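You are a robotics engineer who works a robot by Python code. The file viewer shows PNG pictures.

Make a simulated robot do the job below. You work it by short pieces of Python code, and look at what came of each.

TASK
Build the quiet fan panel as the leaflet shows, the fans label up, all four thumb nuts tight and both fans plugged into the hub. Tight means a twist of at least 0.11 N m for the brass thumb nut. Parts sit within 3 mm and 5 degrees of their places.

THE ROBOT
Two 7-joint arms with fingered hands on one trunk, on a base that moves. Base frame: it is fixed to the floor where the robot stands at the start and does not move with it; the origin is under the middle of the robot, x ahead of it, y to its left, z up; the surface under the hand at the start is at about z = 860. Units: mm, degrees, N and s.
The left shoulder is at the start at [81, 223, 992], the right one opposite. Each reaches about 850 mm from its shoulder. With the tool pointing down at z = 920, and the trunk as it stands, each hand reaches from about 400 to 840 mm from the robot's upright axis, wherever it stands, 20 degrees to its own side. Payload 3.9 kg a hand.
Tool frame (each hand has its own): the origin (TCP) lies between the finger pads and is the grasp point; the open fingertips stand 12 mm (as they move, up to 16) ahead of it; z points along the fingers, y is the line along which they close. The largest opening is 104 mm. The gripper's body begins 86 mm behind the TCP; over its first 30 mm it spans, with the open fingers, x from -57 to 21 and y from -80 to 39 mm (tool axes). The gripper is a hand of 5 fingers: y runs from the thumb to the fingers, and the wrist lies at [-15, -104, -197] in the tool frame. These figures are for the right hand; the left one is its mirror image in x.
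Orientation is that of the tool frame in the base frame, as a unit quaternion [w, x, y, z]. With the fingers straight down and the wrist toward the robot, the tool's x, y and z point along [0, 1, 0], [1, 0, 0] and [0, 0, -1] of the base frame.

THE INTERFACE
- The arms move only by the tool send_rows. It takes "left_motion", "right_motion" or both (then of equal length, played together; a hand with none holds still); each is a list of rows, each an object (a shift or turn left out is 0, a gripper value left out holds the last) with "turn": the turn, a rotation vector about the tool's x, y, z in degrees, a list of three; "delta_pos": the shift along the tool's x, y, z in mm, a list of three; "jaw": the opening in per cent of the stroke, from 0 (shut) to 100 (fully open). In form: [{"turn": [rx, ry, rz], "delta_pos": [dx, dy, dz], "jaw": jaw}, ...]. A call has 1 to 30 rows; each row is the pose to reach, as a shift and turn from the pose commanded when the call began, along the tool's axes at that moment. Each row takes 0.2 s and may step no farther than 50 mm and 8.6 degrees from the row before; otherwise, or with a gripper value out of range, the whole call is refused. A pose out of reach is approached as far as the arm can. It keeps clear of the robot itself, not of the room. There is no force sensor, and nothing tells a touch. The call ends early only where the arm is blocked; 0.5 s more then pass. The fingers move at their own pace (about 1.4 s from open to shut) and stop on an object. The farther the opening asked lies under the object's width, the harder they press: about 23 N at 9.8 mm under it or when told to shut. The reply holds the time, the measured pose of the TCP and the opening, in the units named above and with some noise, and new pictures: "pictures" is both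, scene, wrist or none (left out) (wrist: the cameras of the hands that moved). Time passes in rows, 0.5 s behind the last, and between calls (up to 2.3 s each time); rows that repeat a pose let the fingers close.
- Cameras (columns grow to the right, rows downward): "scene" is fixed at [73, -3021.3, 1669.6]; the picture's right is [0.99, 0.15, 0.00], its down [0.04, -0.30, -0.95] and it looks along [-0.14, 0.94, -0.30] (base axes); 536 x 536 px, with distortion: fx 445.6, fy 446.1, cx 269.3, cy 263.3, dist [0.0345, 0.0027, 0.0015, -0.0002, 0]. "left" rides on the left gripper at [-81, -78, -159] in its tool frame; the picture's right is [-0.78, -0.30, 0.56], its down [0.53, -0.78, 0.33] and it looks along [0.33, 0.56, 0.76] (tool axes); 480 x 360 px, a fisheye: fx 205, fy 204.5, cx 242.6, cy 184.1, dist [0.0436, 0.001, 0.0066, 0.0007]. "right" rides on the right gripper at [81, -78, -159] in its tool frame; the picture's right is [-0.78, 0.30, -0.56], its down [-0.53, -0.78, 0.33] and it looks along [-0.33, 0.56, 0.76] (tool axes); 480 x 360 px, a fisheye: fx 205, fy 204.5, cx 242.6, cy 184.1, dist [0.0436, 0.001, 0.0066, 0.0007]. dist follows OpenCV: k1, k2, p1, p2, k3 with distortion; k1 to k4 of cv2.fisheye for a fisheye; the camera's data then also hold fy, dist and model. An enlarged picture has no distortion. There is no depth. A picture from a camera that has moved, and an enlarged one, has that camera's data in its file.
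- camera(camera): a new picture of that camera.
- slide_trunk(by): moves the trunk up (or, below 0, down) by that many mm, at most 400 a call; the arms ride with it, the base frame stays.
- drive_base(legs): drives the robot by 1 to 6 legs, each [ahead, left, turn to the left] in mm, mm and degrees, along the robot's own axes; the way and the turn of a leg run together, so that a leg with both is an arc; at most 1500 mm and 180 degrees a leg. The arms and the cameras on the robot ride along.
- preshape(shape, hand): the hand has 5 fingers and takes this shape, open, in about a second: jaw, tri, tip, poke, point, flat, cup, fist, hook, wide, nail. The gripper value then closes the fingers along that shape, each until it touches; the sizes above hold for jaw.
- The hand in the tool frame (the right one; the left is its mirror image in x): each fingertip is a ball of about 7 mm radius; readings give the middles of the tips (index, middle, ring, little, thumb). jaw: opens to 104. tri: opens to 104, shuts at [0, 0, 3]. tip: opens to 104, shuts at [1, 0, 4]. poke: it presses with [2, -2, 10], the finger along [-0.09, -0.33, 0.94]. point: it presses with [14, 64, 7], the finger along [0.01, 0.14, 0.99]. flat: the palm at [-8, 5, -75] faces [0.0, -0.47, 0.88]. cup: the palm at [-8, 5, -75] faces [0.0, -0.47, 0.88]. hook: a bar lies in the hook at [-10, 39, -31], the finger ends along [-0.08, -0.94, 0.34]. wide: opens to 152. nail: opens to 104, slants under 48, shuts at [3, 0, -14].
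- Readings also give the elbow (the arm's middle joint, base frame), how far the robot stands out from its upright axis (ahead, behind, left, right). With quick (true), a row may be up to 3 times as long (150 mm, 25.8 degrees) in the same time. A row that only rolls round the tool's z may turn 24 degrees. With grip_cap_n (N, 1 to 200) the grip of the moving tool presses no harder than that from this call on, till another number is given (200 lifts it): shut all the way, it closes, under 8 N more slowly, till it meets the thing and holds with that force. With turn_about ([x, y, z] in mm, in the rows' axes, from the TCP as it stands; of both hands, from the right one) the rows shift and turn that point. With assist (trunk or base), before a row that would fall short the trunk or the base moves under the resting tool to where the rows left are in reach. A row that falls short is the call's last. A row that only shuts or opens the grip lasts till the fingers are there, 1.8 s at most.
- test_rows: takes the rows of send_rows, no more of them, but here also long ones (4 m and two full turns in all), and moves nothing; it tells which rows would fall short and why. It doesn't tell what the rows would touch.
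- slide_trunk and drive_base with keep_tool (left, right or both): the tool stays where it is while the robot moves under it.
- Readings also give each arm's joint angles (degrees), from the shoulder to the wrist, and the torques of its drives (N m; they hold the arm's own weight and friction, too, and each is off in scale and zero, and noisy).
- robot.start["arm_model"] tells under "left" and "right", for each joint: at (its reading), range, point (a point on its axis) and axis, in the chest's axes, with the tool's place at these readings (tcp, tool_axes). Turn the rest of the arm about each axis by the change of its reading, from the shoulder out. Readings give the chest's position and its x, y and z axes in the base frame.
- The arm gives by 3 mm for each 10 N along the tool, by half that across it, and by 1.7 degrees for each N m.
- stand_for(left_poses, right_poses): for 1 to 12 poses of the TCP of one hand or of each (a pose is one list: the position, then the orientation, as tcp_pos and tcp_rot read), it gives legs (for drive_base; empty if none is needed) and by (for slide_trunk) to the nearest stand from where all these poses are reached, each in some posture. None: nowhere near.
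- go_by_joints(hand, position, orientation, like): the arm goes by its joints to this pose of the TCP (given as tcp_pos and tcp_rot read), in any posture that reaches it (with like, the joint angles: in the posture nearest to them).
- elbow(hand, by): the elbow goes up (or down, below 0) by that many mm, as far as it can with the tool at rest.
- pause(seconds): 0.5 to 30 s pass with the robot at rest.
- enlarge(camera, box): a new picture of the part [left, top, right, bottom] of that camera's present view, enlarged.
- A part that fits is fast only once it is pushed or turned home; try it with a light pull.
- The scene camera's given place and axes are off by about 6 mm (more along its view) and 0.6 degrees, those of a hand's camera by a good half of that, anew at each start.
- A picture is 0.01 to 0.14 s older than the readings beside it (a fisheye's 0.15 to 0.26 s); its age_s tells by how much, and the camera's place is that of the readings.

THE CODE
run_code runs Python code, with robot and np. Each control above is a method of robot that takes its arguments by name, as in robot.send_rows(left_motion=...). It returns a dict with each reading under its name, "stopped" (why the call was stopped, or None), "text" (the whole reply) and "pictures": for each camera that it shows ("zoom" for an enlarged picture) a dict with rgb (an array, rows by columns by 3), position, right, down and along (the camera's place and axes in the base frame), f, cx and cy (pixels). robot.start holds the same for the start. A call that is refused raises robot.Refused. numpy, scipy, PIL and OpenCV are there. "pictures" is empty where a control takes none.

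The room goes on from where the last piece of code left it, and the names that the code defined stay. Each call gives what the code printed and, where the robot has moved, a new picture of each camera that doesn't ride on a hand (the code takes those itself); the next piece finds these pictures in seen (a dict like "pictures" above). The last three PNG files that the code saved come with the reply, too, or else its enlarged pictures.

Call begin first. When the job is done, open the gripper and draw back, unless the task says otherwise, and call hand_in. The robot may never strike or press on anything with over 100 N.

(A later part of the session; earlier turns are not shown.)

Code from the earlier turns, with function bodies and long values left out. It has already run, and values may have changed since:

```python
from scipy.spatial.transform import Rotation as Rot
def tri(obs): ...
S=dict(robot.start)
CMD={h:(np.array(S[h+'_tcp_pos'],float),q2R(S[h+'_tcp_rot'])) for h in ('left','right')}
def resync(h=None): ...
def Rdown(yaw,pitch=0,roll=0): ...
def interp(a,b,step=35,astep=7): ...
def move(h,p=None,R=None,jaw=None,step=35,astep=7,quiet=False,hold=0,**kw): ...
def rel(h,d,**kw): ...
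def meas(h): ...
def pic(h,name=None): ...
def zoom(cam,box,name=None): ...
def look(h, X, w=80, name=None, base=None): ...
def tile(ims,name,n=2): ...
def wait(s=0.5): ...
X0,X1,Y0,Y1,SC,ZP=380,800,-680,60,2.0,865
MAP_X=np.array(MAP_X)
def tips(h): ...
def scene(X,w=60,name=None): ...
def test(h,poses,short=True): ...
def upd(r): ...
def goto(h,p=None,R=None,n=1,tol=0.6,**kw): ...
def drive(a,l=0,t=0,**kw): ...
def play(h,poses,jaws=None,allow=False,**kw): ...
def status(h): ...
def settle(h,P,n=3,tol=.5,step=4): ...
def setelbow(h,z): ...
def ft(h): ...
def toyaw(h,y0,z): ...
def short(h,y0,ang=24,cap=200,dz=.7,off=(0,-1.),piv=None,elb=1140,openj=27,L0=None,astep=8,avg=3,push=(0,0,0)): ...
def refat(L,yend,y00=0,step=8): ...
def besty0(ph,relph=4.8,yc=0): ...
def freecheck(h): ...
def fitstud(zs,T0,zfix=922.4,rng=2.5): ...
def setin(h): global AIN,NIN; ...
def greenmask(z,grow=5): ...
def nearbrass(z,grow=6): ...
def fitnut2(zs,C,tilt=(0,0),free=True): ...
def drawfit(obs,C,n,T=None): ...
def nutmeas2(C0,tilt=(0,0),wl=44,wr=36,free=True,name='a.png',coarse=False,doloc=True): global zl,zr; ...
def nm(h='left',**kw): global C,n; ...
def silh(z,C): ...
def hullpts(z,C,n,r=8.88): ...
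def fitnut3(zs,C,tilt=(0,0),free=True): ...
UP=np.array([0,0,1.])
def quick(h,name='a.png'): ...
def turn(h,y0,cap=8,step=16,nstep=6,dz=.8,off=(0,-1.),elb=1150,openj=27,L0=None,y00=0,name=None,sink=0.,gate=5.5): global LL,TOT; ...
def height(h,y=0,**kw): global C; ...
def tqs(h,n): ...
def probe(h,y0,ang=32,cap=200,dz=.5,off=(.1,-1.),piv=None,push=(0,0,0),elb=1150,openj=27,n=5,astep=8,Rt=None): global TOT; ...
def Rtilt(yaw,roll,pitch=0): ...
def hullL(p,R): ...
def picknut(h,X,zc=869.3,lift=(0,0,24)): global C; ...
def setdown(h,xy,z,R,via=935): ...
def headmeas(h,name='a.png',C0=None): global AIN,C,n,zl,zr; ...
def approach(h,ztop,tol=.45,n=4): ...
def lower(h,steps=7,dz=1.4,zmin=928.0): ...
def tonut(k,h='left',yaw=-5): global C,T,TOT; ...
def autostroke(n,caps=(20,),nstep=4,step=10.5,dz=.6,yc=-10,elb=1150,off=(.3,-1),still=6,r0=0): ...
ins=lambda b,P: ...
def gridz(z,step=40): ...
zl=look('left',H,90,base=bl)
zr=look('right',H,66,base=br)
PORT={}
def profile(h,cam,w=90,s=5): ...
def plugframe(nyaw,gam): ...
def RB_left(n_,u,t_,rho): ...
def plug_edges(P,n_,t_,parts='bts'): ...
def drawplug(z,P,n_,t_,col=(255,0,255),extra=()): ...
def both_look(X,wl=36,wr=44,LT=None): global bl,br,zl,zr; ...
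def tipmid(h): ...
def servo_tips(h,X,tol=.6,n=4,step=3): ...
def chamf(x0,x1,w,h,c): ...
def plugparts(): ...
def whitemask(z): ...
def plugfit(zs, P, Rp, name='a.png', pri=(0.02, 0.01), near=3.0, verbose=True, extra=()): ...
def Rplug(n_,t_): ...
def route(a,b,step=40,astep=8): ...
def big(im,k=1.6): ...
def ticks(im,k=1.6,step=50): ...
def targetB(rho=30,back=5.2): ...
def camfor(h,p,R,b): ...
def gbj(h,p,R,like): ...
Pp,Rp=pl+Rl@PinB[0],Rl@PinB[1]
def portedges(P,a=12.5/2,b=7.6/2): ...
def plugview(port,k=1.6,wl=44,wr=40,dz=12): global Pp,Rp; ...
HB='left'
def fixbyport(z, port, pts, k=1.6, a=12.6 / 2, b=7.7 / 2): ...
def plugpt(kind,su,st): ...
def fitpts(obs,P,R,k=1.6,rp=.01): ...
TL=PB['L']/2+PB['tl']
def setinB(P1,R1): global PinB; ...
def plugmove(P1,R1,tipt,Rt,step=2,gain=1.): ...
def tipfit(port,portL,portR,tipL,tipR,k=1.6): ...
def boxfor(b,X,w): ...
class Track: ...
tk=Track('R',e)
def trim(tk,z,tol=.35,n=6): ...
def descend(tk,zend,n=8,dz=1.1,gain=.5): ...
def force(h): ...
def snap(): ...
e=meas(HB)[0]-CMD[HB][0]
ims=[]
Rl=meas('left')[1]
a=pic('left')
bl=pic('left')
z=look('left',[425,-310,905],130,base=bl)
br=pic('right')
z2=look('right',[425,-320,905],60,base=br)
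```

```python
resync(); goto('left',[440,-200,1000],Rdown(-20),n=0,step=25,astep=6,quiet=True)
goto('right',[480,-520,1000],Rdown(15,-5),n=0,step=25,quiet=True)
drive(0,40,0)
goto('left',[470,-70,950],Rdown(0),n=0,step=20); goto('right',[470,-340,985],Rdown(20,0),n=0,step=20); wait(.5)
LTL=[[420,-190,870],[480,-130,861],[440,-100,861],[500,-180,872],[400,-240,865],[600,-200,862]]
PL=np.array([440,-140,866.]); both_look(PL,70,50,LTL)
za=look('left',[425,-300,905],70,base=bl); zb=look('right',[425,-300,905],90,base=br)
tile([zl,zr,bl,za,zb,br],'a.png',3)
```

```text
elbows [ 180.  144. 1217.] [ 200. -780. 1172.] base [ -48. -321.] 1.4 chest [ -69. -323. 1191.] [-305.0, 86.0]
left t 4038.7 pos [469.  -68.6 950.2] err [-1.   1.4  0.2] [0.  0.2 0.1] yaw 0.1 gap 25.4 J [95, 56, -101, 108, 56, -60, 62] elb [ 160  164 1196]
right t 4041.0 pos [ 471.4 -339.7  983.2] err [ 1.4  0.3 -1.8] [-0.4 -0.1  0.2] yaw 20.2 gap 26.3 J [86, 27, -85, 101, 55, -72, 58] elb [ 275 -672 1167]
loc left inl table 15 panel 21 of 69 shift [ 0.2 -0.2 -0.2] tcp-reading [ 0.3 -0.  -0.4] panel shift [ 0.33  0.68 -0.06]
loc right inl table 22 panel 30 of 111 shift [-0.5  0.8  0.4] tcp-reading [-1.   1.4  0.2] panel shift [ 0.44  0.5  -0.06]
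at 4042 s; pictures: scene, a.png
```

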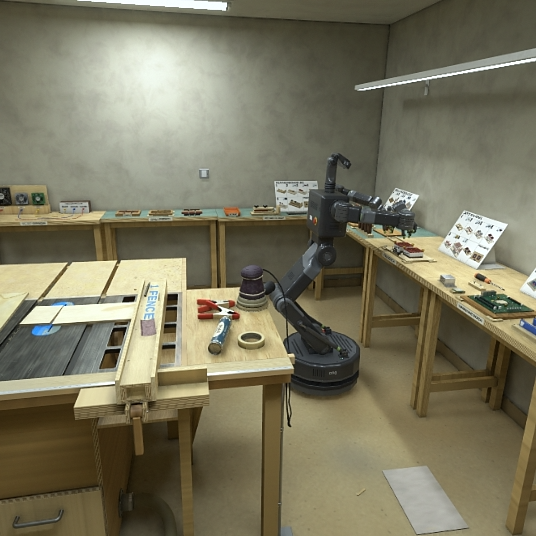

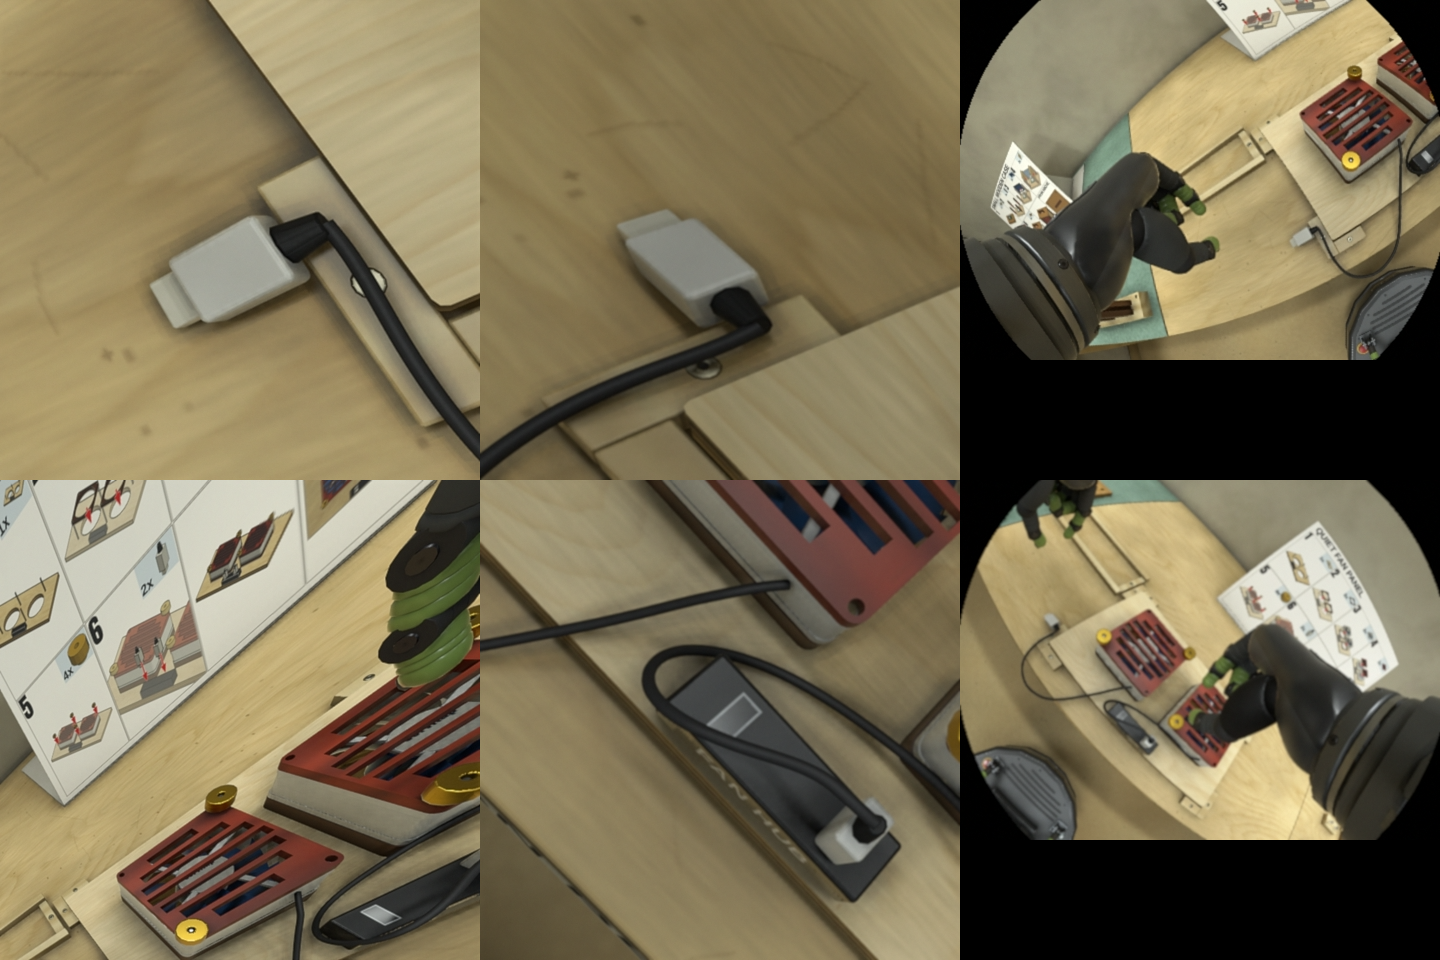

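```python
X0,res=tri([(zl,(228,268)),(zr,(212,262))]); print(X0,res)
a,_=tri([(zl,(326,222)),(zr,(287,324))]); b_,_=tri([(zl,(162,305)),(zr,(163,217))]); print(a,b_,np.linalg.norm(a-b_))
n_=(b_-a)/np.linalg.norm(b_-a); t_=UP-n_*(n_@UP); t_/=np.linalg.norm(t_)
both_look(X0,44,36,LTL)
Pp,Rp=plugfit([zl,zr],a+n_*19,Rplug(n_,t_),name='a.png'); print(np.degrees(np.arctan2(Rp[1,0],Rp[0,0])),np.degrees(np.arcsin(Rp[2,0])))
```

```text
[ 429.31569041 -137.66061678  869.88289959] [0.1 0.1]
[ 429.67027752 -157.93172212  874.99721299] [ 429.26300389 -122.06386421  864.37841733] 37.40892841128717
Traceback (most recent call last):
  File "code242", line 4, in <module>
    both_look(X0,44,36,LTL)
    ~~~~~~~~~^^^^^^^^^^^^^^
  File "code215", line 24, in both_look
    localize([look('left',P,100,base=bl) for P in LT if ins(bl,P)],[zl,bl]); localize([look('right',P,100,base=br) for P in LT if ins(br,P)],[zr,br])
    ~~~~~~~~^^^^^^^^^^^^^^^^^^^^^^^^^^^^^^^^^^^^^^^^^^^^^^^^^^^^^^^^^^^^^^^
  File "code34", line 4, in localize
    z0=zs[0]; h=z0['hand']; F=feats({'zs':zs})
                              ~~~~~^^^^^^^^^^^
  File "code12", line 10, in feats
    H=int((X1-X0)*SC); W=int((Y1-Y0)*SC)
TypeError: only length-1 arrays can be converted to Python scalars
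at 4042 s; pictures: 8515_zoom.png, 8516_zoom.png, 8517_zoom.png
```

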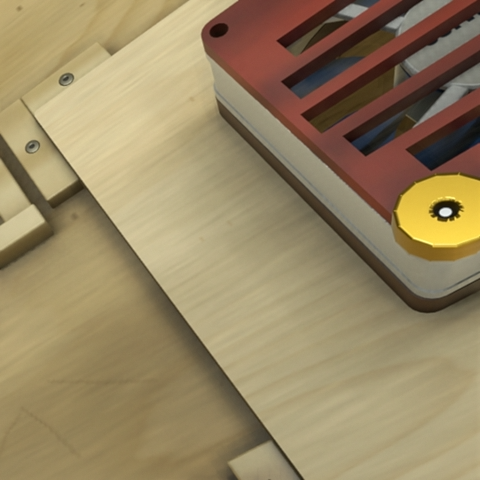

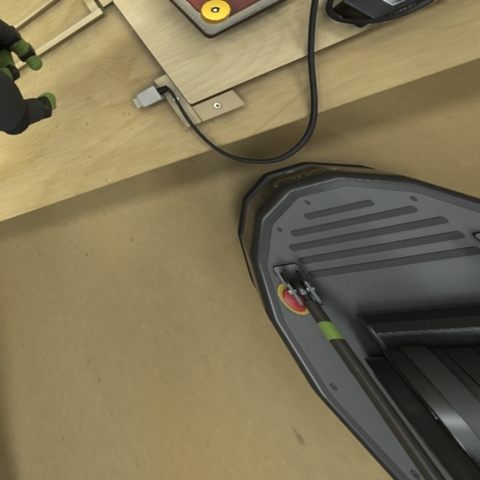

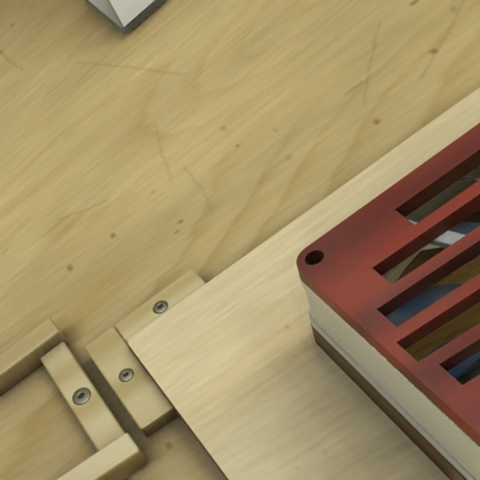

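```python
PLg=X0.copy(); print(X1,Y0,Y1,SC,MAP_X.min(0),MAP_X.max(0))
```

```text
800 -680 60 2.0 [ 385.27555664 -689.11949796  860.5       ] [807.14220648  52.32962023 872.4       ]
at 4042 s; pictures: none, as the robot has not moved
```

```python
X0=380
both_look(PLg,44,36,LTL)
Pp,Rp=plugfit([zl,zr],a+n_*19,Rplug(n_,t_),name='a.png'); print(np.degrees(np.arctan2(Rp[1,0],Rp[0,0])),np.degrees(np.arcsin(Rp[2,0])))
```

```text
loc left inl table 12 panel 20 of 67 shift [ 0.2 -0.2 -0.2] tcp-reading [ 0.2  0.  -0.3] panel shift [ 0.35  0.82 -0.03]
loc right inl table 18 panel 26 of 109 shift [-0.5  0.8  0.3] tcp-reading [-0.9  1.5  0.2] panel shift [ 0.48  0.5  -0.05]
plug [ 428.9 -139.3  869.6] n [-0.    0.94 -0.35] t [0.07 0.34 0.94] moved [-0.6  0.4 -0.  -3.7  3.7 -1.9] pts [313, 219] res 0.19
90.0077594752136 -20.203217896807082
at 4042 s; pictures: a.png
```

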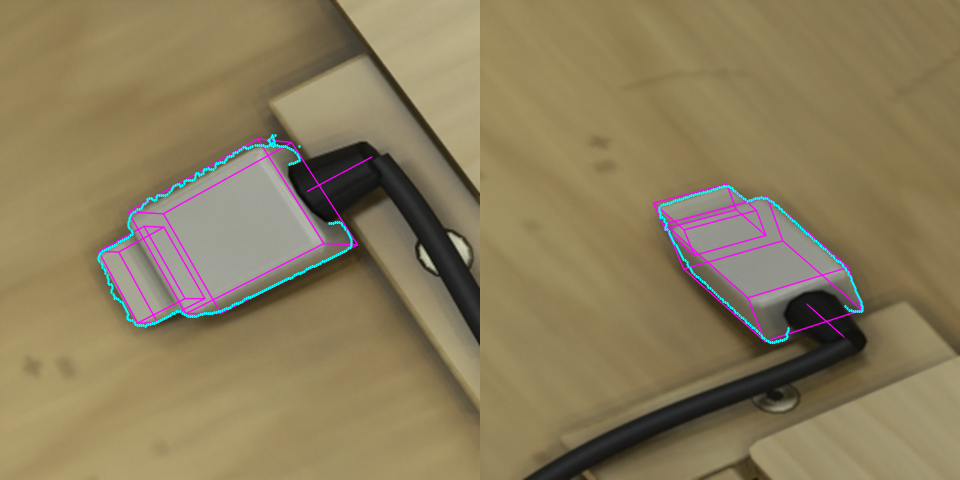

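```python
n_=np.array([0,np.cos(np.radians(17.5)),-np.sin(np.radians(17.5))]); t_=np.array([0,-n_[2],n_[1]]); PC=np.array([429.1,-139.4,869.5]); G=PC+5*n_
RA_=np.c_[n_,np.cross(-t_,n_),-t_]; pinA=np.array([-2.8,-.3,-15.3])
resync(); goto('right',[480,-380,985],Rdown(20,0),n=0,step=20,quiet=True)
goto('left',[440,-110,960],Rdown(0),n=0,quiet=True); upd(robot.preshape(shape='nail',hand='left')); resync('left'); play('left',[CMD['left']],[24])
goto('left',G+[0,0,55]-RA_@pinA,RA_,n=0,step=15,quiet=True)
goto('left',G+[0,0,16]-RA_@pinA,RA_,n=1,step=8); wait(.5)
both_look(PC+[0,0,8],56,44,LTL); tile([drawplug(z,PC,n_,t_) for z in (zl,zr)],'a.png'); print(tips('left')[[0,4]],G,ft('left').tolist())
```

```text
left t 4051.4 pos [ 430.3 -135.7  868.2] err [ 0.9  0.9 -0.4] [ 0.  -0.2  0.1] yaw 0.1 gap 25.4 J [78, 56, -99, 111, 41, -43, 81] elb [ 151  167 1140]
loc left inl table 6 panel 19 of 34 shift [ 0.  -0.5  0.3] tcp-reading [ 0.1 -0.7  0.5] panel shift [ 0.08  0.9  -0.11]
loc right inl table 19 panel 19 of 115 shift [-1.1  0.4  0.1] tcp-reading [-1.   0.8 -0.3] panel shift [-0.48  1.04  0.11]
[[ 449.5 -133.1  882.4]
 [ 409.9 -134.   883.3]] [ 429.1        -134.63141525  867.996471  ] [[-1.8, 19.4, -14.3], [-2.9, -20.1, -15.0]]
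at 4052 s; pictures: scene, a.png
```

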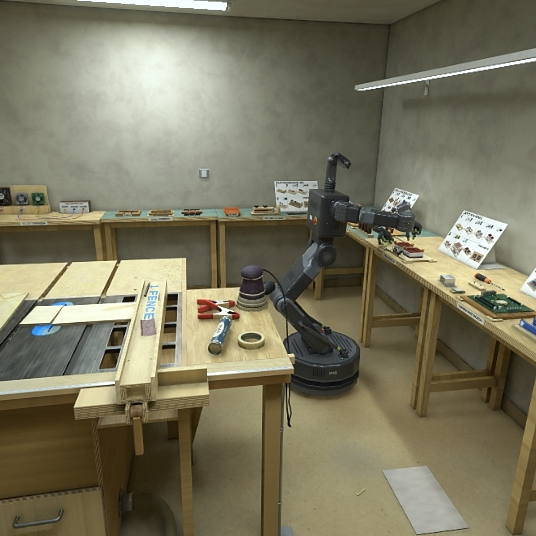

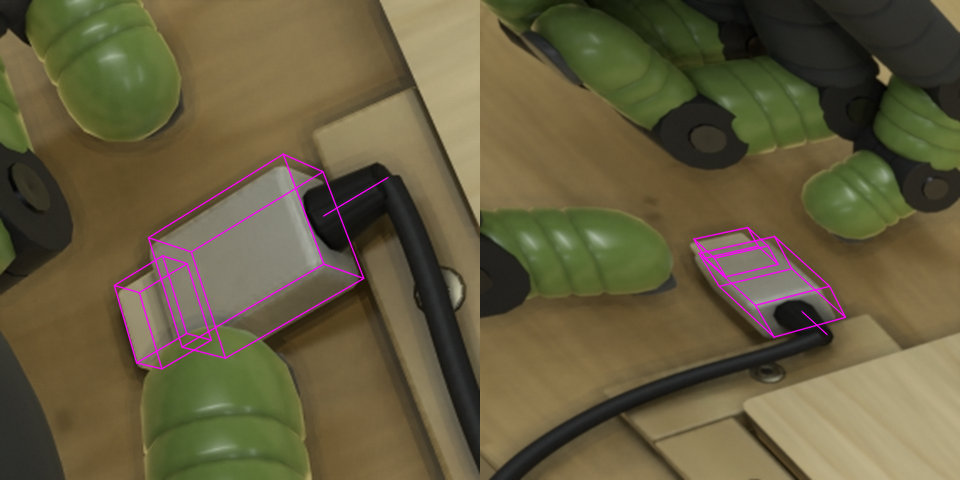

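```python
off=np.array([-.3,.7,0])
servo_tips('left',np.r_[G[:2],872]+off,tol=.8)
servo_tips('left',np.r_[G[:2],868.3]+off,n=3)
both_look(PC+[0,0,4],56,44); ims=[drawplug(z,PC,n_,t_) for z in (zl,zr)]
play('left',[CMD['left']]*4,[0]*4,grip_cap_n=5); print(ft('left').tolist(),S['left_finger_gap'])
rel('left',[0,0,22],step=6,hold=1); print(ft('left').tolist(),S['left_finger_gap']); wait(.5)
X=PC+[0,0,22]; both_look(X,56,44,LTL)
Pp,Rp=plugfit([zl,zr],X,Rplug(n_,t_),name='b.png'); tile(ims,'a.png')
```

```text
tips [[448.5, -134.0, 872.2], [408.9, -134.9, 873.1]] err [ 2.9 -0.9  0.4] [[-1.8, 19.4, -14.3], [-2.9, -20.1, -15.0]]
tips [[448.0, -133.5, 868.9], [408.1, -134.0, 870.1]] err [ 3.2 -0.5  1.7] [[-1.8, 19.4, -14.3], [-2.6, -20.5, -15.4]]
[[-4.6, 10.5, -14.5], [-3.5, -14.3, -14.9]] 9.7
left t 4060.3 pos [ 429.8 -135.7  875.7] err [ 4.4 -0.1  0.7] [-0.1 -0.1  0.1] yaw 0.1 gap 9.7 J [78, 57, -98, 112, 42, -44, 80] elb [ 149  167 1146]
[[-4.0, 10.8, -12.4], [-3.5, -14.3, -14.9]] 9.7
loc left inl table 7 panel 15 of 30 shift [-0.6 -0.1 -0. ] tcp-reading [-0.5 -0.1  0.2] panel shift [ 0.5   0.51 -0.18]
loc right inl table 13 panel 25 of 134 shift [-0.4  0.4  0.2] tcp-reading [-0.4  0.6 -0.1] panel shift [ 0.13  0.9  -0.08]
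plug [ 427.7 -139.   891.7] n [-0.01  0.95 -0.3 ] t [-0.02  0.3   0.95] moved [-1.4  0.4  0.2 -0.  -0.9  1.1] pts [210, 99] res 0.13
at 4061 s; pictures: scene, b.png, a.png
```

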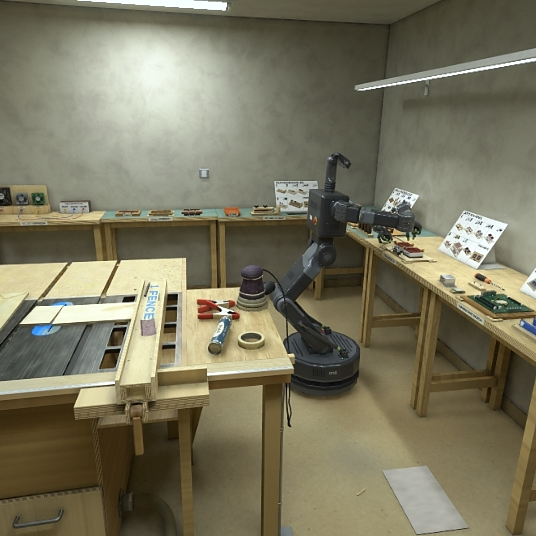

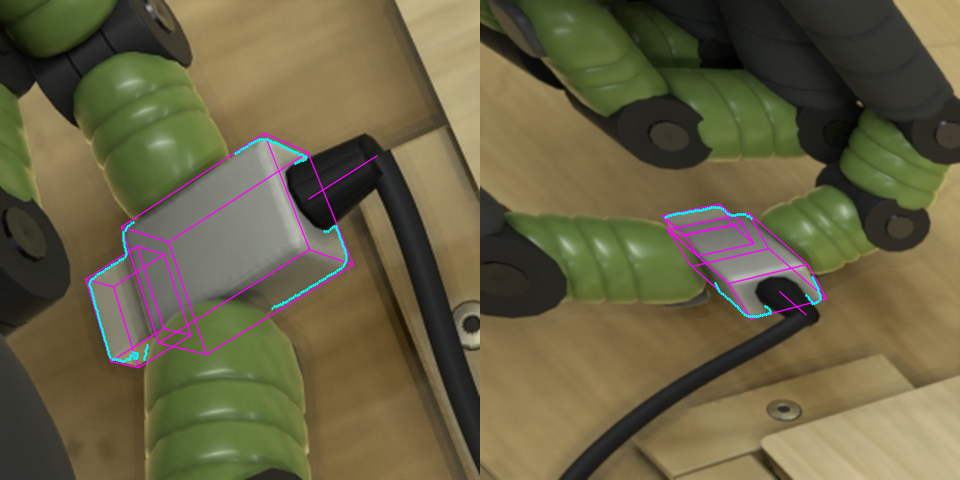

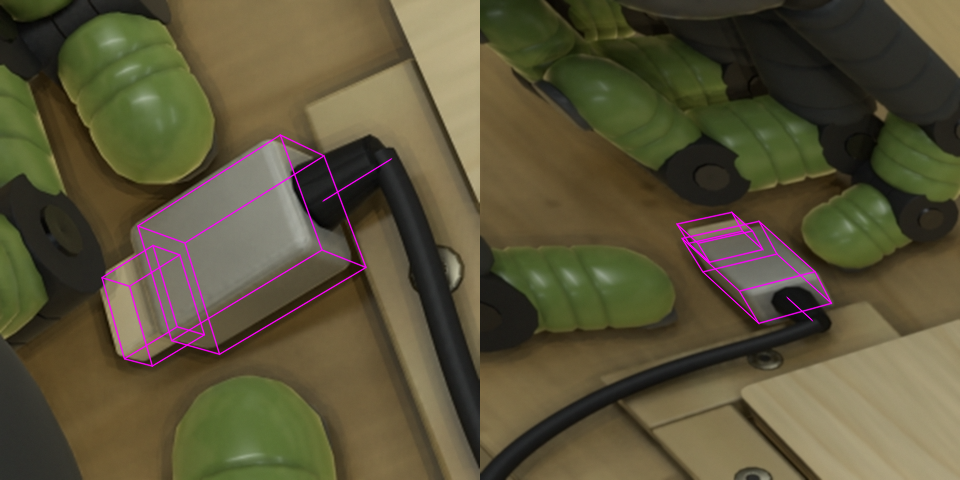

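```python
p,R=meas('left'); PinA=(R.T@(Pp-p),R.T@Rp); print(np.round(PinA[0],1),np.round(PinA[1],2))
M=np.array([1,-1,1.]); n2,u2,t2=[v*M for v in plugframe(-80,35)]; PH_=np.array([420,-118,975.]); RB_=RB_left(n2,u2,t2,30); RI=Rtilt(90,-30); print(np.round(RI,2))
RAt=Rplug(n2,t2)@PinA[1].T; resync('right'); pre=PH_-RB_[:,2]*110+[0,-25,15]
mid=(np.array([450,-350,1030.]),Rdown(35,-15))
test('left',route(CMD['left'],(PH_-RAt@PinA[0],RAt)))
test('right',route(CMD['right'],mid,80,20)+route(mid,(pre,RB_),80,15)+route((pre,RB_),(PH_,RB_),60,20)+route((PH_,RB_),(np.array([405,-230,985.]),RI),60,12)+route((np.array([405,-230,985.]),RI),(np.array([421,-302,903.]),RI),60,12))
goto('right',*mid,n=0,quiet=True,jaw=25)
goto('right',pre,RB_,n=0,step=25,astep=6); setelbow('right',1060); resync('right')
rel('left',[0,0,30],step=8,quiet=True)
move('left',PH_-RAt@PinA[0],RAt,step=10,astep=4,hold=2); wait(.5)
both_look(PH_,56,56); tile([bl,br,zl,zr],'a.png'); print(ft('left').tolist()); status('right')
```

```text
[ -7.9  -2.2 -14.2] [[ 1.   -0.01 -0.  ]
 [-0.01 -1.   -0.02]
 [-0.    0.02 -1.  ]]
[[-0.87  0.    0.5 ]
 [ 0.    1.   -0.  ]
 [-0.5   0.   -0.87]]
every row is in reach
every row is in reach
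right t 4065.1 pos [ 360.1 -229.9 1019.5] err [ 1.  -0.9 -2. ] [-0.1  0.1  0.1] yaw -9.6 gap 26.3 J [21, 22, -59, 121, -58, -32, 109] elb [  90 -656  902]
left t 4070.9 pos [ 414.4 -108.6  963.1] err [-0.6  0.6  0.9] [ 0.   0.  -0.2] yaw -11.0 gap 9.6 J [97, 40, -101, 87, 94, -82, 34] elb [ 220  103 1219]
[[-4.0, 10.8, -12.4], [-3.5, -14.3, -14.9]]
right t 4071.7 pos [ 359.9 -230.  1019.5] err [ 0.  -0.2  0. ] [-0.1  0.1  0. ] yaw -9.6 gap 26.3 J [65, 27, -107, 120, -56, -70, 139] elb [ 241 -678 1059]
at 4073 s; pictures: scene, a.png
```

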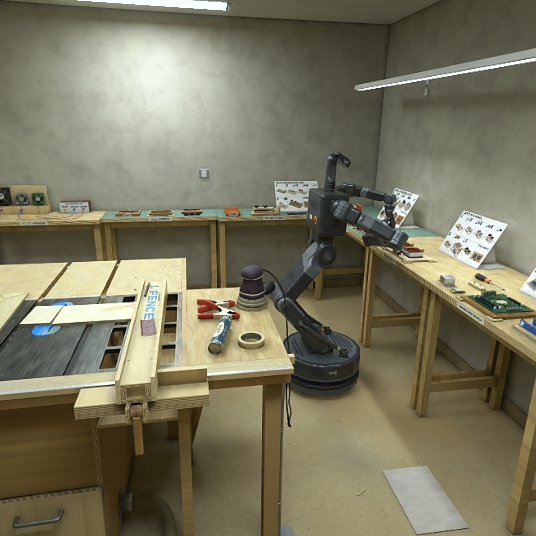

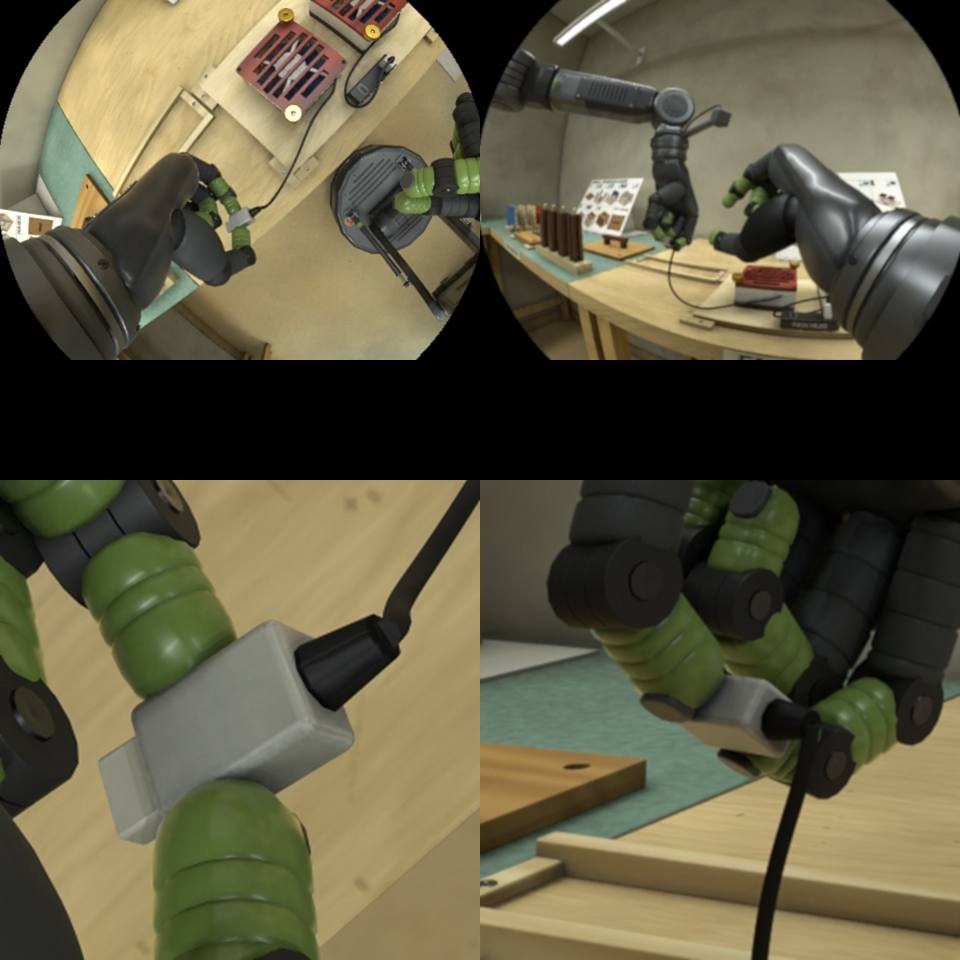

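```python
corr=np.zeros(3)
def targetB(rho=30,back=5.2):
    p,R=meas('left'); Pp,Rp=p+R@PinA[0]+corr,R@PinA[1]; n_=Rp[:,0]; t_=Rp[:,2]; u=np.cross(n_,t_); RB=RB_left(n_,u,t_,rho); return Pp-back*n_-RB@[0,-1.6,2.5],RB,Pp,Rp
pB,RB2,Pp,Rp=targetB(); print(Rot.from_matrix(RB2@RB_.T).as_rotvec(degrees=True)); RB_=RB2
goto('right',pB-RB_[:,2]*70,RB_,n=0,step=20,quiet=True); goto('right',pB-RB_[:,2]*38,RB_,n=1,step=10); wait(.5)
pB,RB_,Pp,Rp=targetB(); both_look(Pp,50,44)
tile([ticks(drawplug(z,Pp,Rp[:,0],Rp[:,2])) for z in (zl,zr)],'a.png')
```

```text
[ 0.00678337  0.00014511 -0.15010847]
right t 4077.4 pos [ 396.4 -155.1  989. ] err [-0.2 -0.8  0.7] [ 0.4  0.4 -0. ] yaw -10.6 gap 26.3 J [62, 14, -104, 102, -56, -67, 143] elb [ 255 -602 1034]
at 4078 s; pictures: scene, a.png
```

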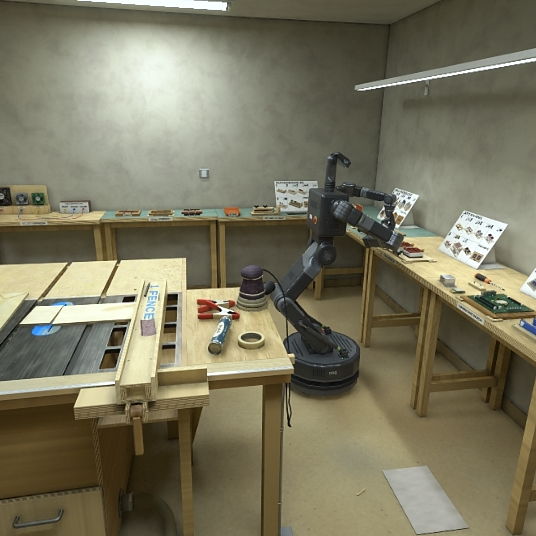

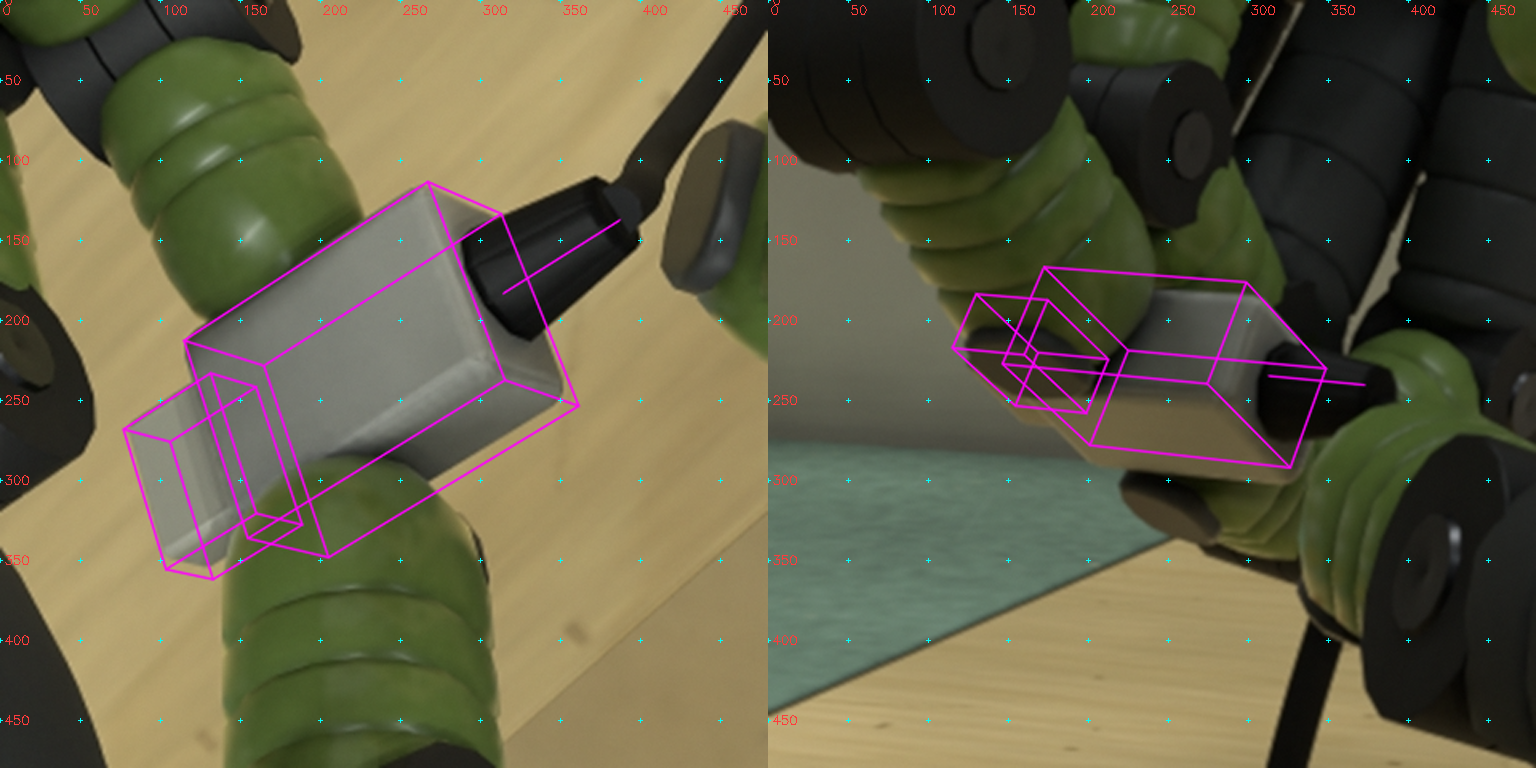

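```python
corr=np.array(zr['down'])*1.2
pB,RB_,Pp,Rp=targetB()
goto('right',pB-RB_[:,2]*14,RB_,n=0,step=8,quiet=True); goto('right',pB,RB_,n=0,step=4,quiet=True); settle('right',pB); wait(.5)
_,_,Pp,Rp=targetB(); both_look(Pp,64,56)
pl,Rl=meas('right'); print('in B',np.round(Rl.T@(Pp-pl),1),'want',np.round(np.array([0,-1.6,2.5])+5.2*np.array([.5,0,.866]),1),ft('left').tolist(),ft('right').tolist())
tile([ticks(drawplug(z,Pp,Rp[:,0],Rp[:,2]),1.3) for z in (zl,zr)],'a.png')
```

```text
right t 4082.6 pos [ 418.2 -124.1  976.6] err [-0.5 -0.1  0.5] [-0.2  0.1 -0. ] yaw -9.8 gap 26.3 J [62, 8, -104, 92, -56, -64, 146] elb [ 253 -567 1034]
in B [ 2.8 -2.6  6.9] want [ 2.6 -1.6  7. ] [[-4.0, 10.8, -12.4], [-3.5, -14.3, -14.9]] [[0.7, 19.3, 3.6], [0.1, -21.5, 3.7]]
at 4083 s; pictures: scene, a.png
```

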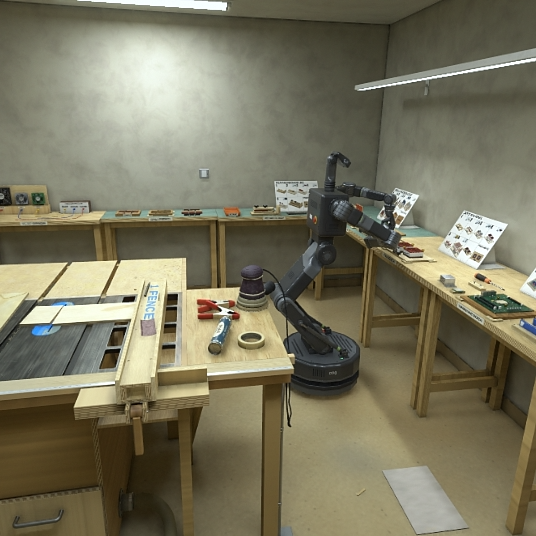

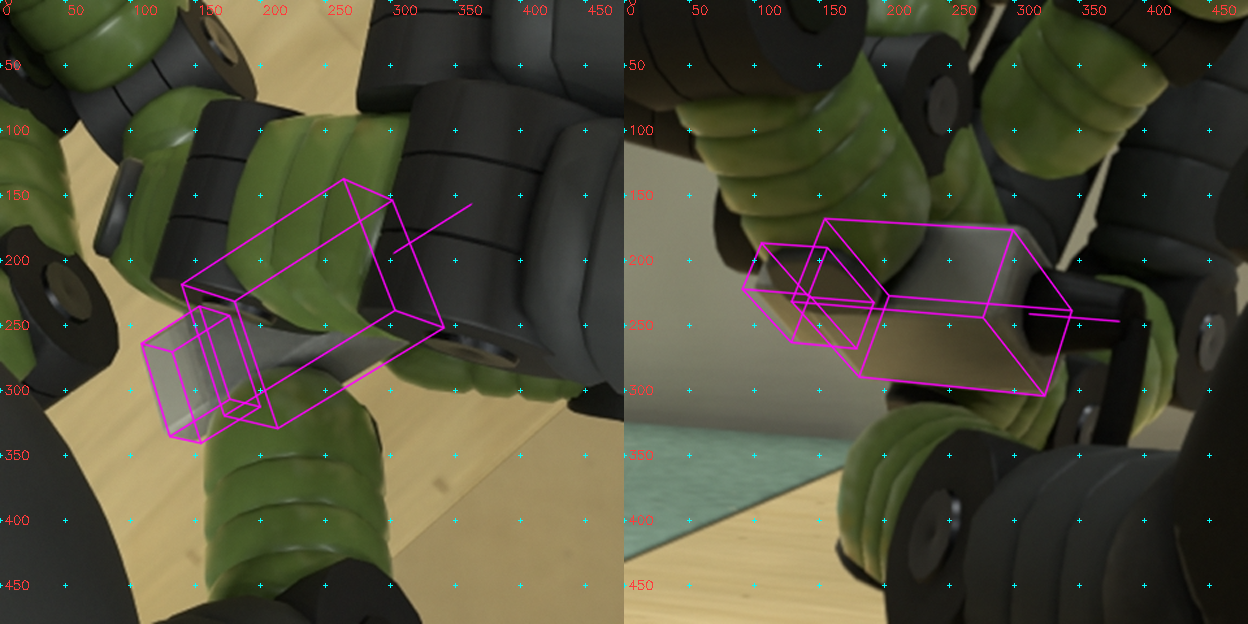

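```python
play('right',[CMD['right']]*4,[0]*4,grip_cap_n=5); print(ft('right').tolist(),ft('left').tolist())
play('right',[CMD['right']]*2,[0]*2,grip_cap_n=10); f=ft('right'); print(f.tolist(),ft('left').tolist()); wait(.5)
_,_,Pp,Rp=targetB(); both_look(Pp,64,56); ims=[drawplug(zr,Pp,Rp[:,0],Rp[:,2])]
if 17<f[0,1]-f[1,1]<22.5:
    play('left',[CMD['left']],[30]); rel('left',Rp[:,0]*35,step=6,quiet=True); rel('left',Rp[:,0]*20+Rp[:,2]*20,step=10); wait(.5)
    print(ft('right').tolist()); both_look(Pp,56,56); ims+=[drawplug(z,Pp,Rp[:,0],Rp[:,2]) for z in (zl,zr)]
tile(ims,'a.png',3)
```

```text
[[1.0, 8.4, 4.4], [0.2, -13.3, 3.5]] [[-3.3, 11.9, -13.1], [-3.2, -13.4, -16.3]]
[[2.5, 5.6, 3.7], [0.4, -12.6, 2.9]] [[-2.9, 11.2, -13.2], [-3.2, -13.4, -16.3]]
left t 4091.1 pos [434.3 -57.8 977.6] err [-1.6 -0.8 -0.8] [-0.   0.1 -0.1] yaw -11.0 gap 30.4 J [97, 42, -99, 81, 95, -84, 25] elb [ 210  115 1221]
[[2.5, 5.6, 3.7], [2.4, -13.1, 2.3]]
at 4092 s; pictures: scene, a.png
```

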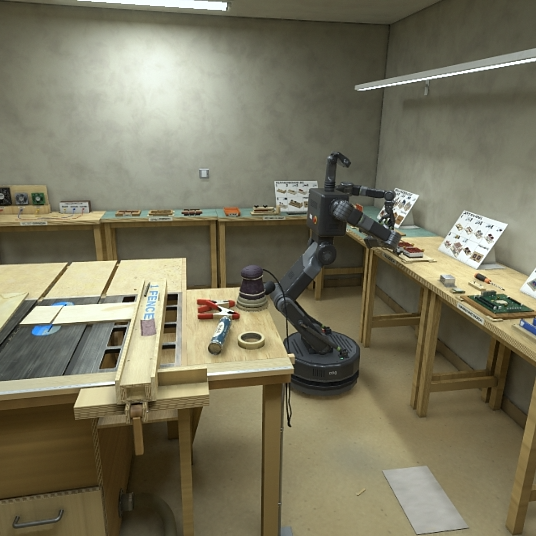

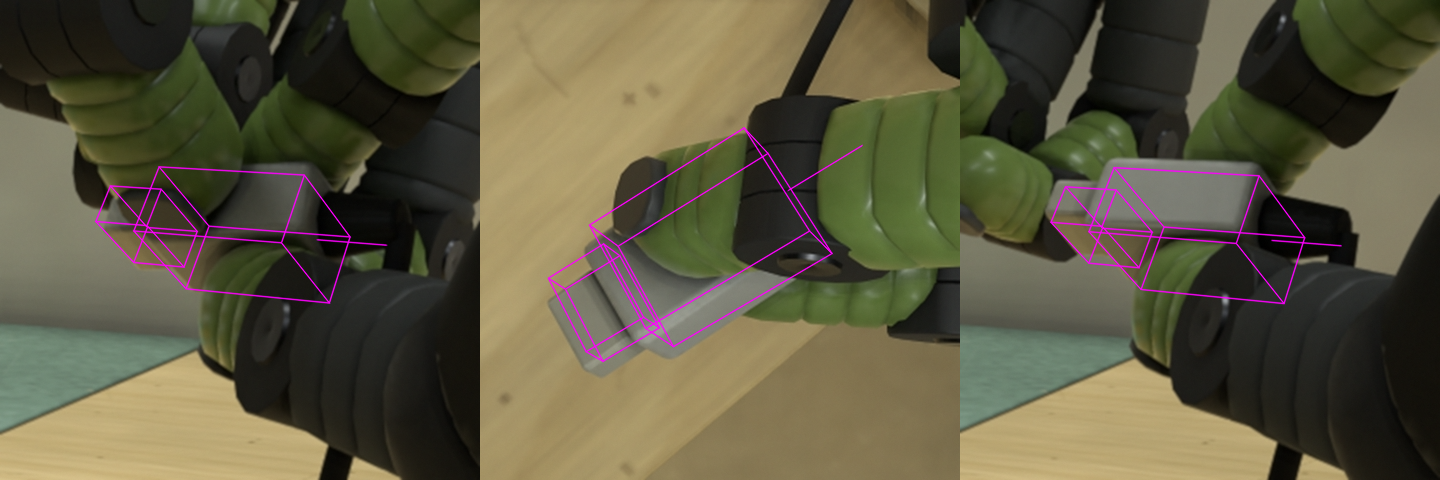

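```python
HB='right'; resync(); goto('left',[500,-20,1020],Rdown(0,0),n=0,step=20,quiet=True); upd(robot.preshape(shape='tip',hand='left')); resync('left'); play('left',[CMD['left']],[25])
PinB=(np.array([3.8,-2.4,6.5]),np.array([[.5,-.866,0],[0,0,1],[.866,.5,0]])*np.array([1,-1,1])); print(np.linalg.det(PinB[1]))
a=CMD['right']; b=(np.array([405,-255,985.]),RI); ps=interp(a,b,12,4); ims=[]
k=len(ps)//2
play('right',ps[:k]); status('right'); ims.append(pic('left'))
play('right',ps[k:]); status('right'); ims.append(pic('left'))
upd(robot.elbow(hand='right',by=float(1220-S['right_elbow'][2]))); resync('right')
move('right',[418,-298,965],RI,step=10,hold=2)
Ro=Rtilt(-25,10,-35); po=np.array([485,-110,945.])
goto('left',po+[0,20,50],Ro,n=0,step=25,quiet=True); goto('left',po,Ro,n=0,step=15); wait(.5)
X=np.array([422,-302,915.]); both_look(X,70,130); print(ft('right').tolist())
tile(ims+[bl,zl,zr,br],'a.png',3)
```

```text
0.999956
right t 4099.4 pos [ 413.6 -186.8  978.7] err [ 1.8  0.1 -1.9] [ 0.  -0.1 -0. ] yaw 61.6 gap 3.3 J [93, 19, -119, 109, -29, -38, 118] elb [ 287 -634 1200]
right t 4102.5 pos [ 406.8 -257.7  982.3] err [ 1.8 -2.7 -2.7] [-0.3 -0.2 -0.1] yaw 89.9 gap 3.3 J [131, 1, -143, 110, -1, -12, 96] elb [ 236 -538 1397]
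right t 4107.3 pos [ 420.2 -297.3  965.6] err [2.2 0.7 0.6] [ 0.  -0.3  0. ] yaw 90.0 gap 3.3 J [97, 31, -105, 111, 59, -36, -1] elb [ 266 -688 1214]
left t 4111.0 pos [ 484.3 -108.7  947.2] err [-0.7  1.3  2.2] [0.1 0.2 0.3] yaw -24.7 gap 25.5 J [70, 62, -91, 117, -7, -38, 81] elb [ 116  184 1130]
[[2.5, 5.6, 3.7], [-0.6, -11.7, 2.6]]
at 4114 s; pictures: scene, a.png
```

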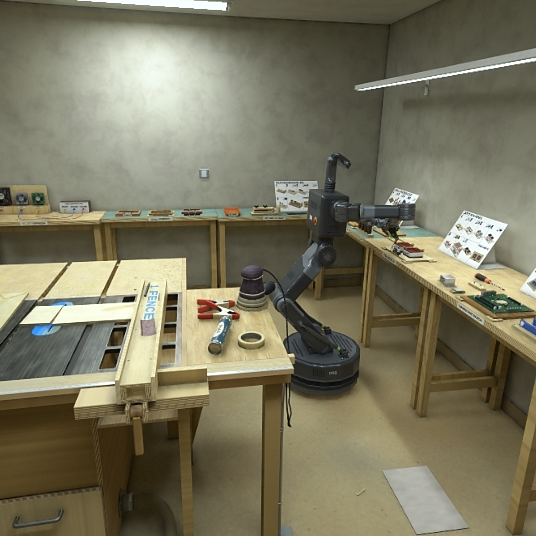

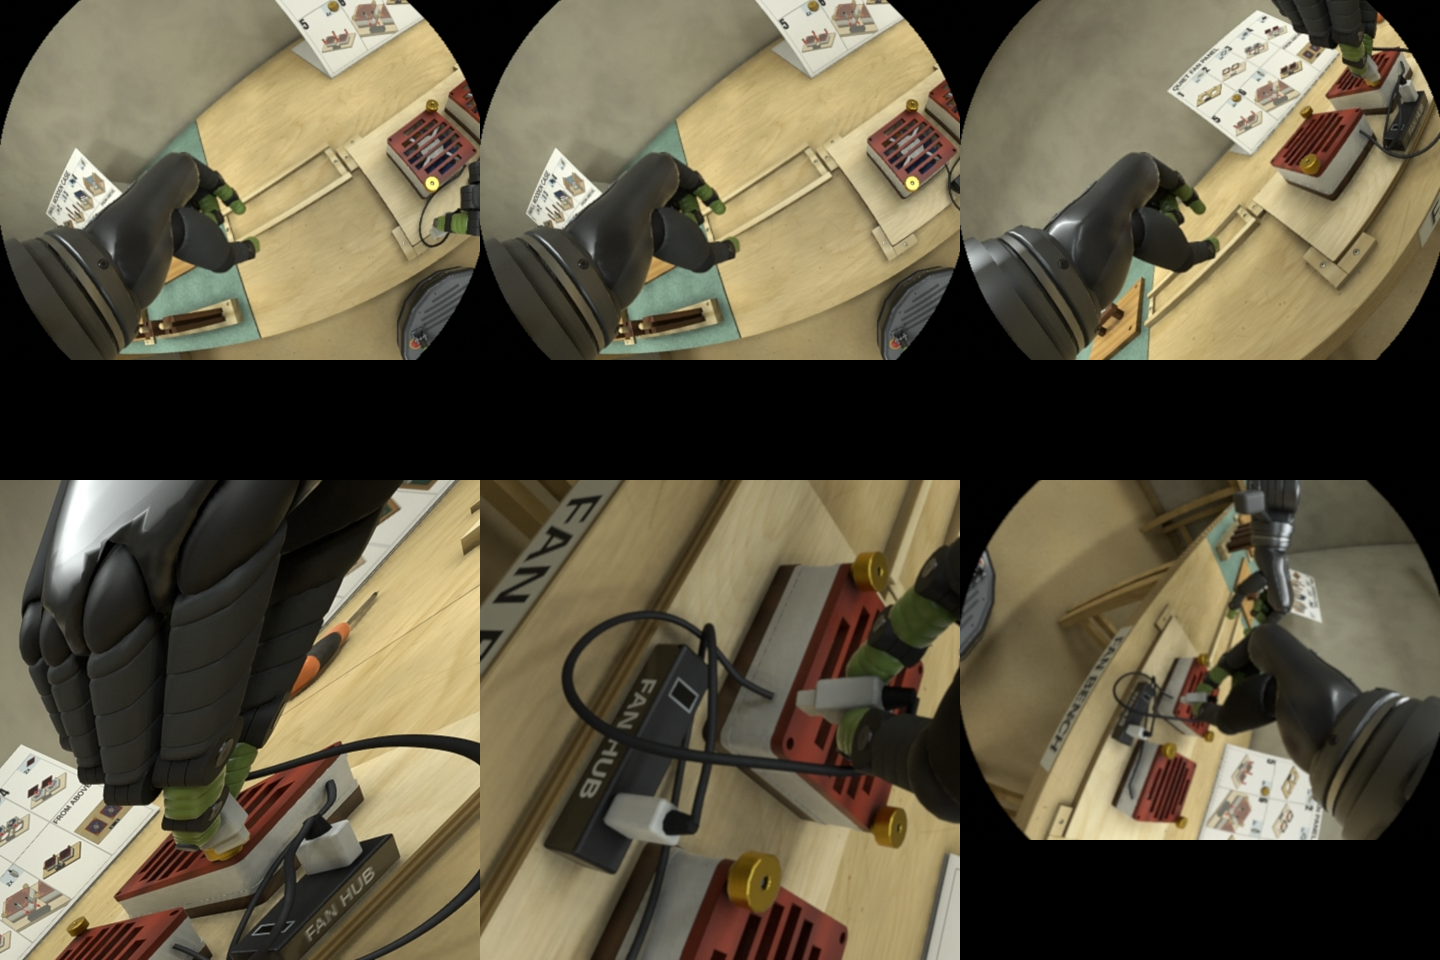

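```python
X=np.array([421,-305,897.]); both_look(X,44,60)
tile([ticks(drawplug(z,np.array([0,0,2000.]),n2,t2,extra=portedges(PORT['L']))) for z in (zl,zr)],'a.png'); print(zl['position'],zr['position'])
```

```text
Traceback (most recent call last):
  File "code252", line 2, in <module>
    tile([ticks(drawplug(z,np.array([0,0,2000.]),n2,t2,extra=portedges(PORT['L']))) for z in (zl,zr)],'a.png'); print(zl['position'],zr['position'])
                ~~~~~~~~^^^^^^^^^^^^^^^^^^^^^^^^^^^^^^^^^^^^^^^^^^^^^^^^^^^^^^^^^^
  File "code215", line 13, in drawplug
    a,b=proj(z,a),proj(z,b); cv2.line(im,tuple((a*16).astype(int)),tuple((b*16).astype(int)),col,1,cv2.LINE_AA,4)
                             ~~~~~~~~^^^^^^^^^^^^^^^^^^^^^^^^^^^^^^^^^^^^^^^^^^^^^^^^^^^^^^^^^^^^^^^^^^^^^^^^^^^^
cv2.error: OpenCV(4.12.0) :-1: error: (-5:Bad argument) in function 'line'
> Overload resolution failed:
>  - Can't parse 'pt1'. Sequence item with index 0 has a wrong type
>  - Can't parse 'pt1'. Sequence item with index 0 has a wrong type
at 4116 s; pictures: 8657_zoom.png, 8658_zoom.png
```

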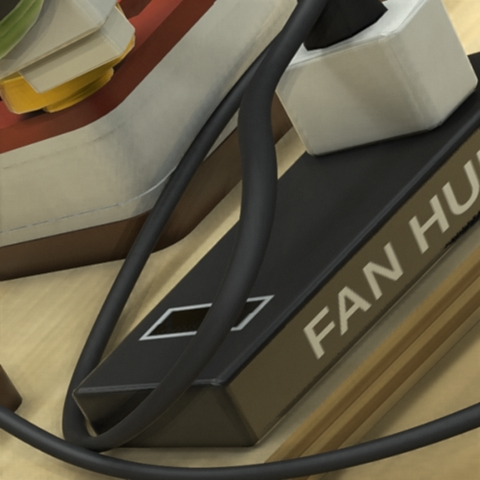

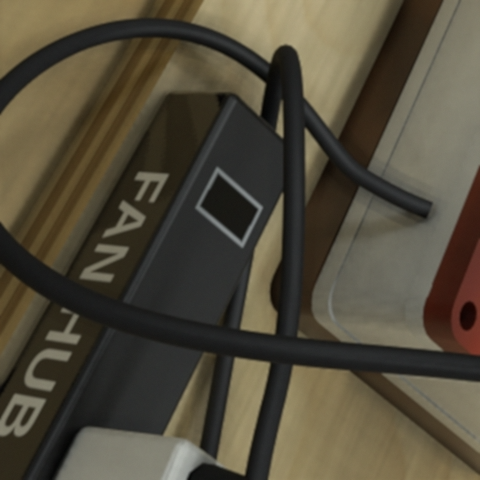

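```python
A=np.array([(300,30),(262,80),(256,140),(258,220),(240,280),(210,340),(170,390),(125,430),(90,442)],float); B=np.array([(250,510),(257,478),(275,400),(287,330),(291,260),(295,180),(293,110),(287,55)],float)
Bs=np.vstack([np.linspace(B[i],B[i+1],30) for i in range(len(B)-1)])
for a in A:
    best=min(((tri([(zl,a),(zr,b)])[1][0],tuple(b)) for b in Bs)); print(np.round(tri([(zl,a),(zr,best[1])])[0],1),best[0])
print(zl['position'],zr['position'])
```

```text
[ 419.1 -332.9  917.8] 0.01
[ 421.7 -328.2  914. ] 0.01
[ 415.3 -313.5  912.8] 0.01
[ 407.6 -297.1  909.8] 0.02
[ 406.6 -289.3  905.4] 0.03
[ 407.7 -282.6  900.1] 0.01
[ 412.1 -278.6  894. ] 0.33
[ 417.2 -275.1  888.5] 0.12
[ 423.2 -275.6  884.9] 0.03
[ 305.34734151 -148.810208   1021.48914542] [ 266.53392532 -382.35461344 1062.69637776]
at 4116 s; pictures: none, as the robot has not moved
```

```python
pl,Rl=meas('right'); Pp,Rp=pl+Rl@PinB[0],Rl@PinB[1]; print(np.round(Rp,2))
tip=Pp+Rp[:,0]*TL; d=PORT['L']+[7,0,0]-tip
rel('right',[d[0],d[1],-15],step=6,quiet=True); rel('right',[0,0,d[2]+15+7],step=4,hold=2); wait(.5)
plugview('L',wl=42,wr=50,dz=12)
```

```text
[[ 0.01 -1.   -0.  ]
 [ 0.   -0.    1.  ]
 [-1.   -0.01  0.  ]]
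right t 4119.5 pos [ 426.3 -300.5  923.2] err [-0.1  0.1  3.1] [-0.1 -0.3 -0. ] yaw 90.0 gap 3.3 J [91, 30, -106, 108, 53, -34, 0] elb [ 269 -688 1185]
model tongue tip [ 4.6 -0.8  9.8] [[2.5, 5.6, 3.7], [-0.6, -11.7, 2.6]]
at 4120 s; pictures: scene, a.png, b.png
```

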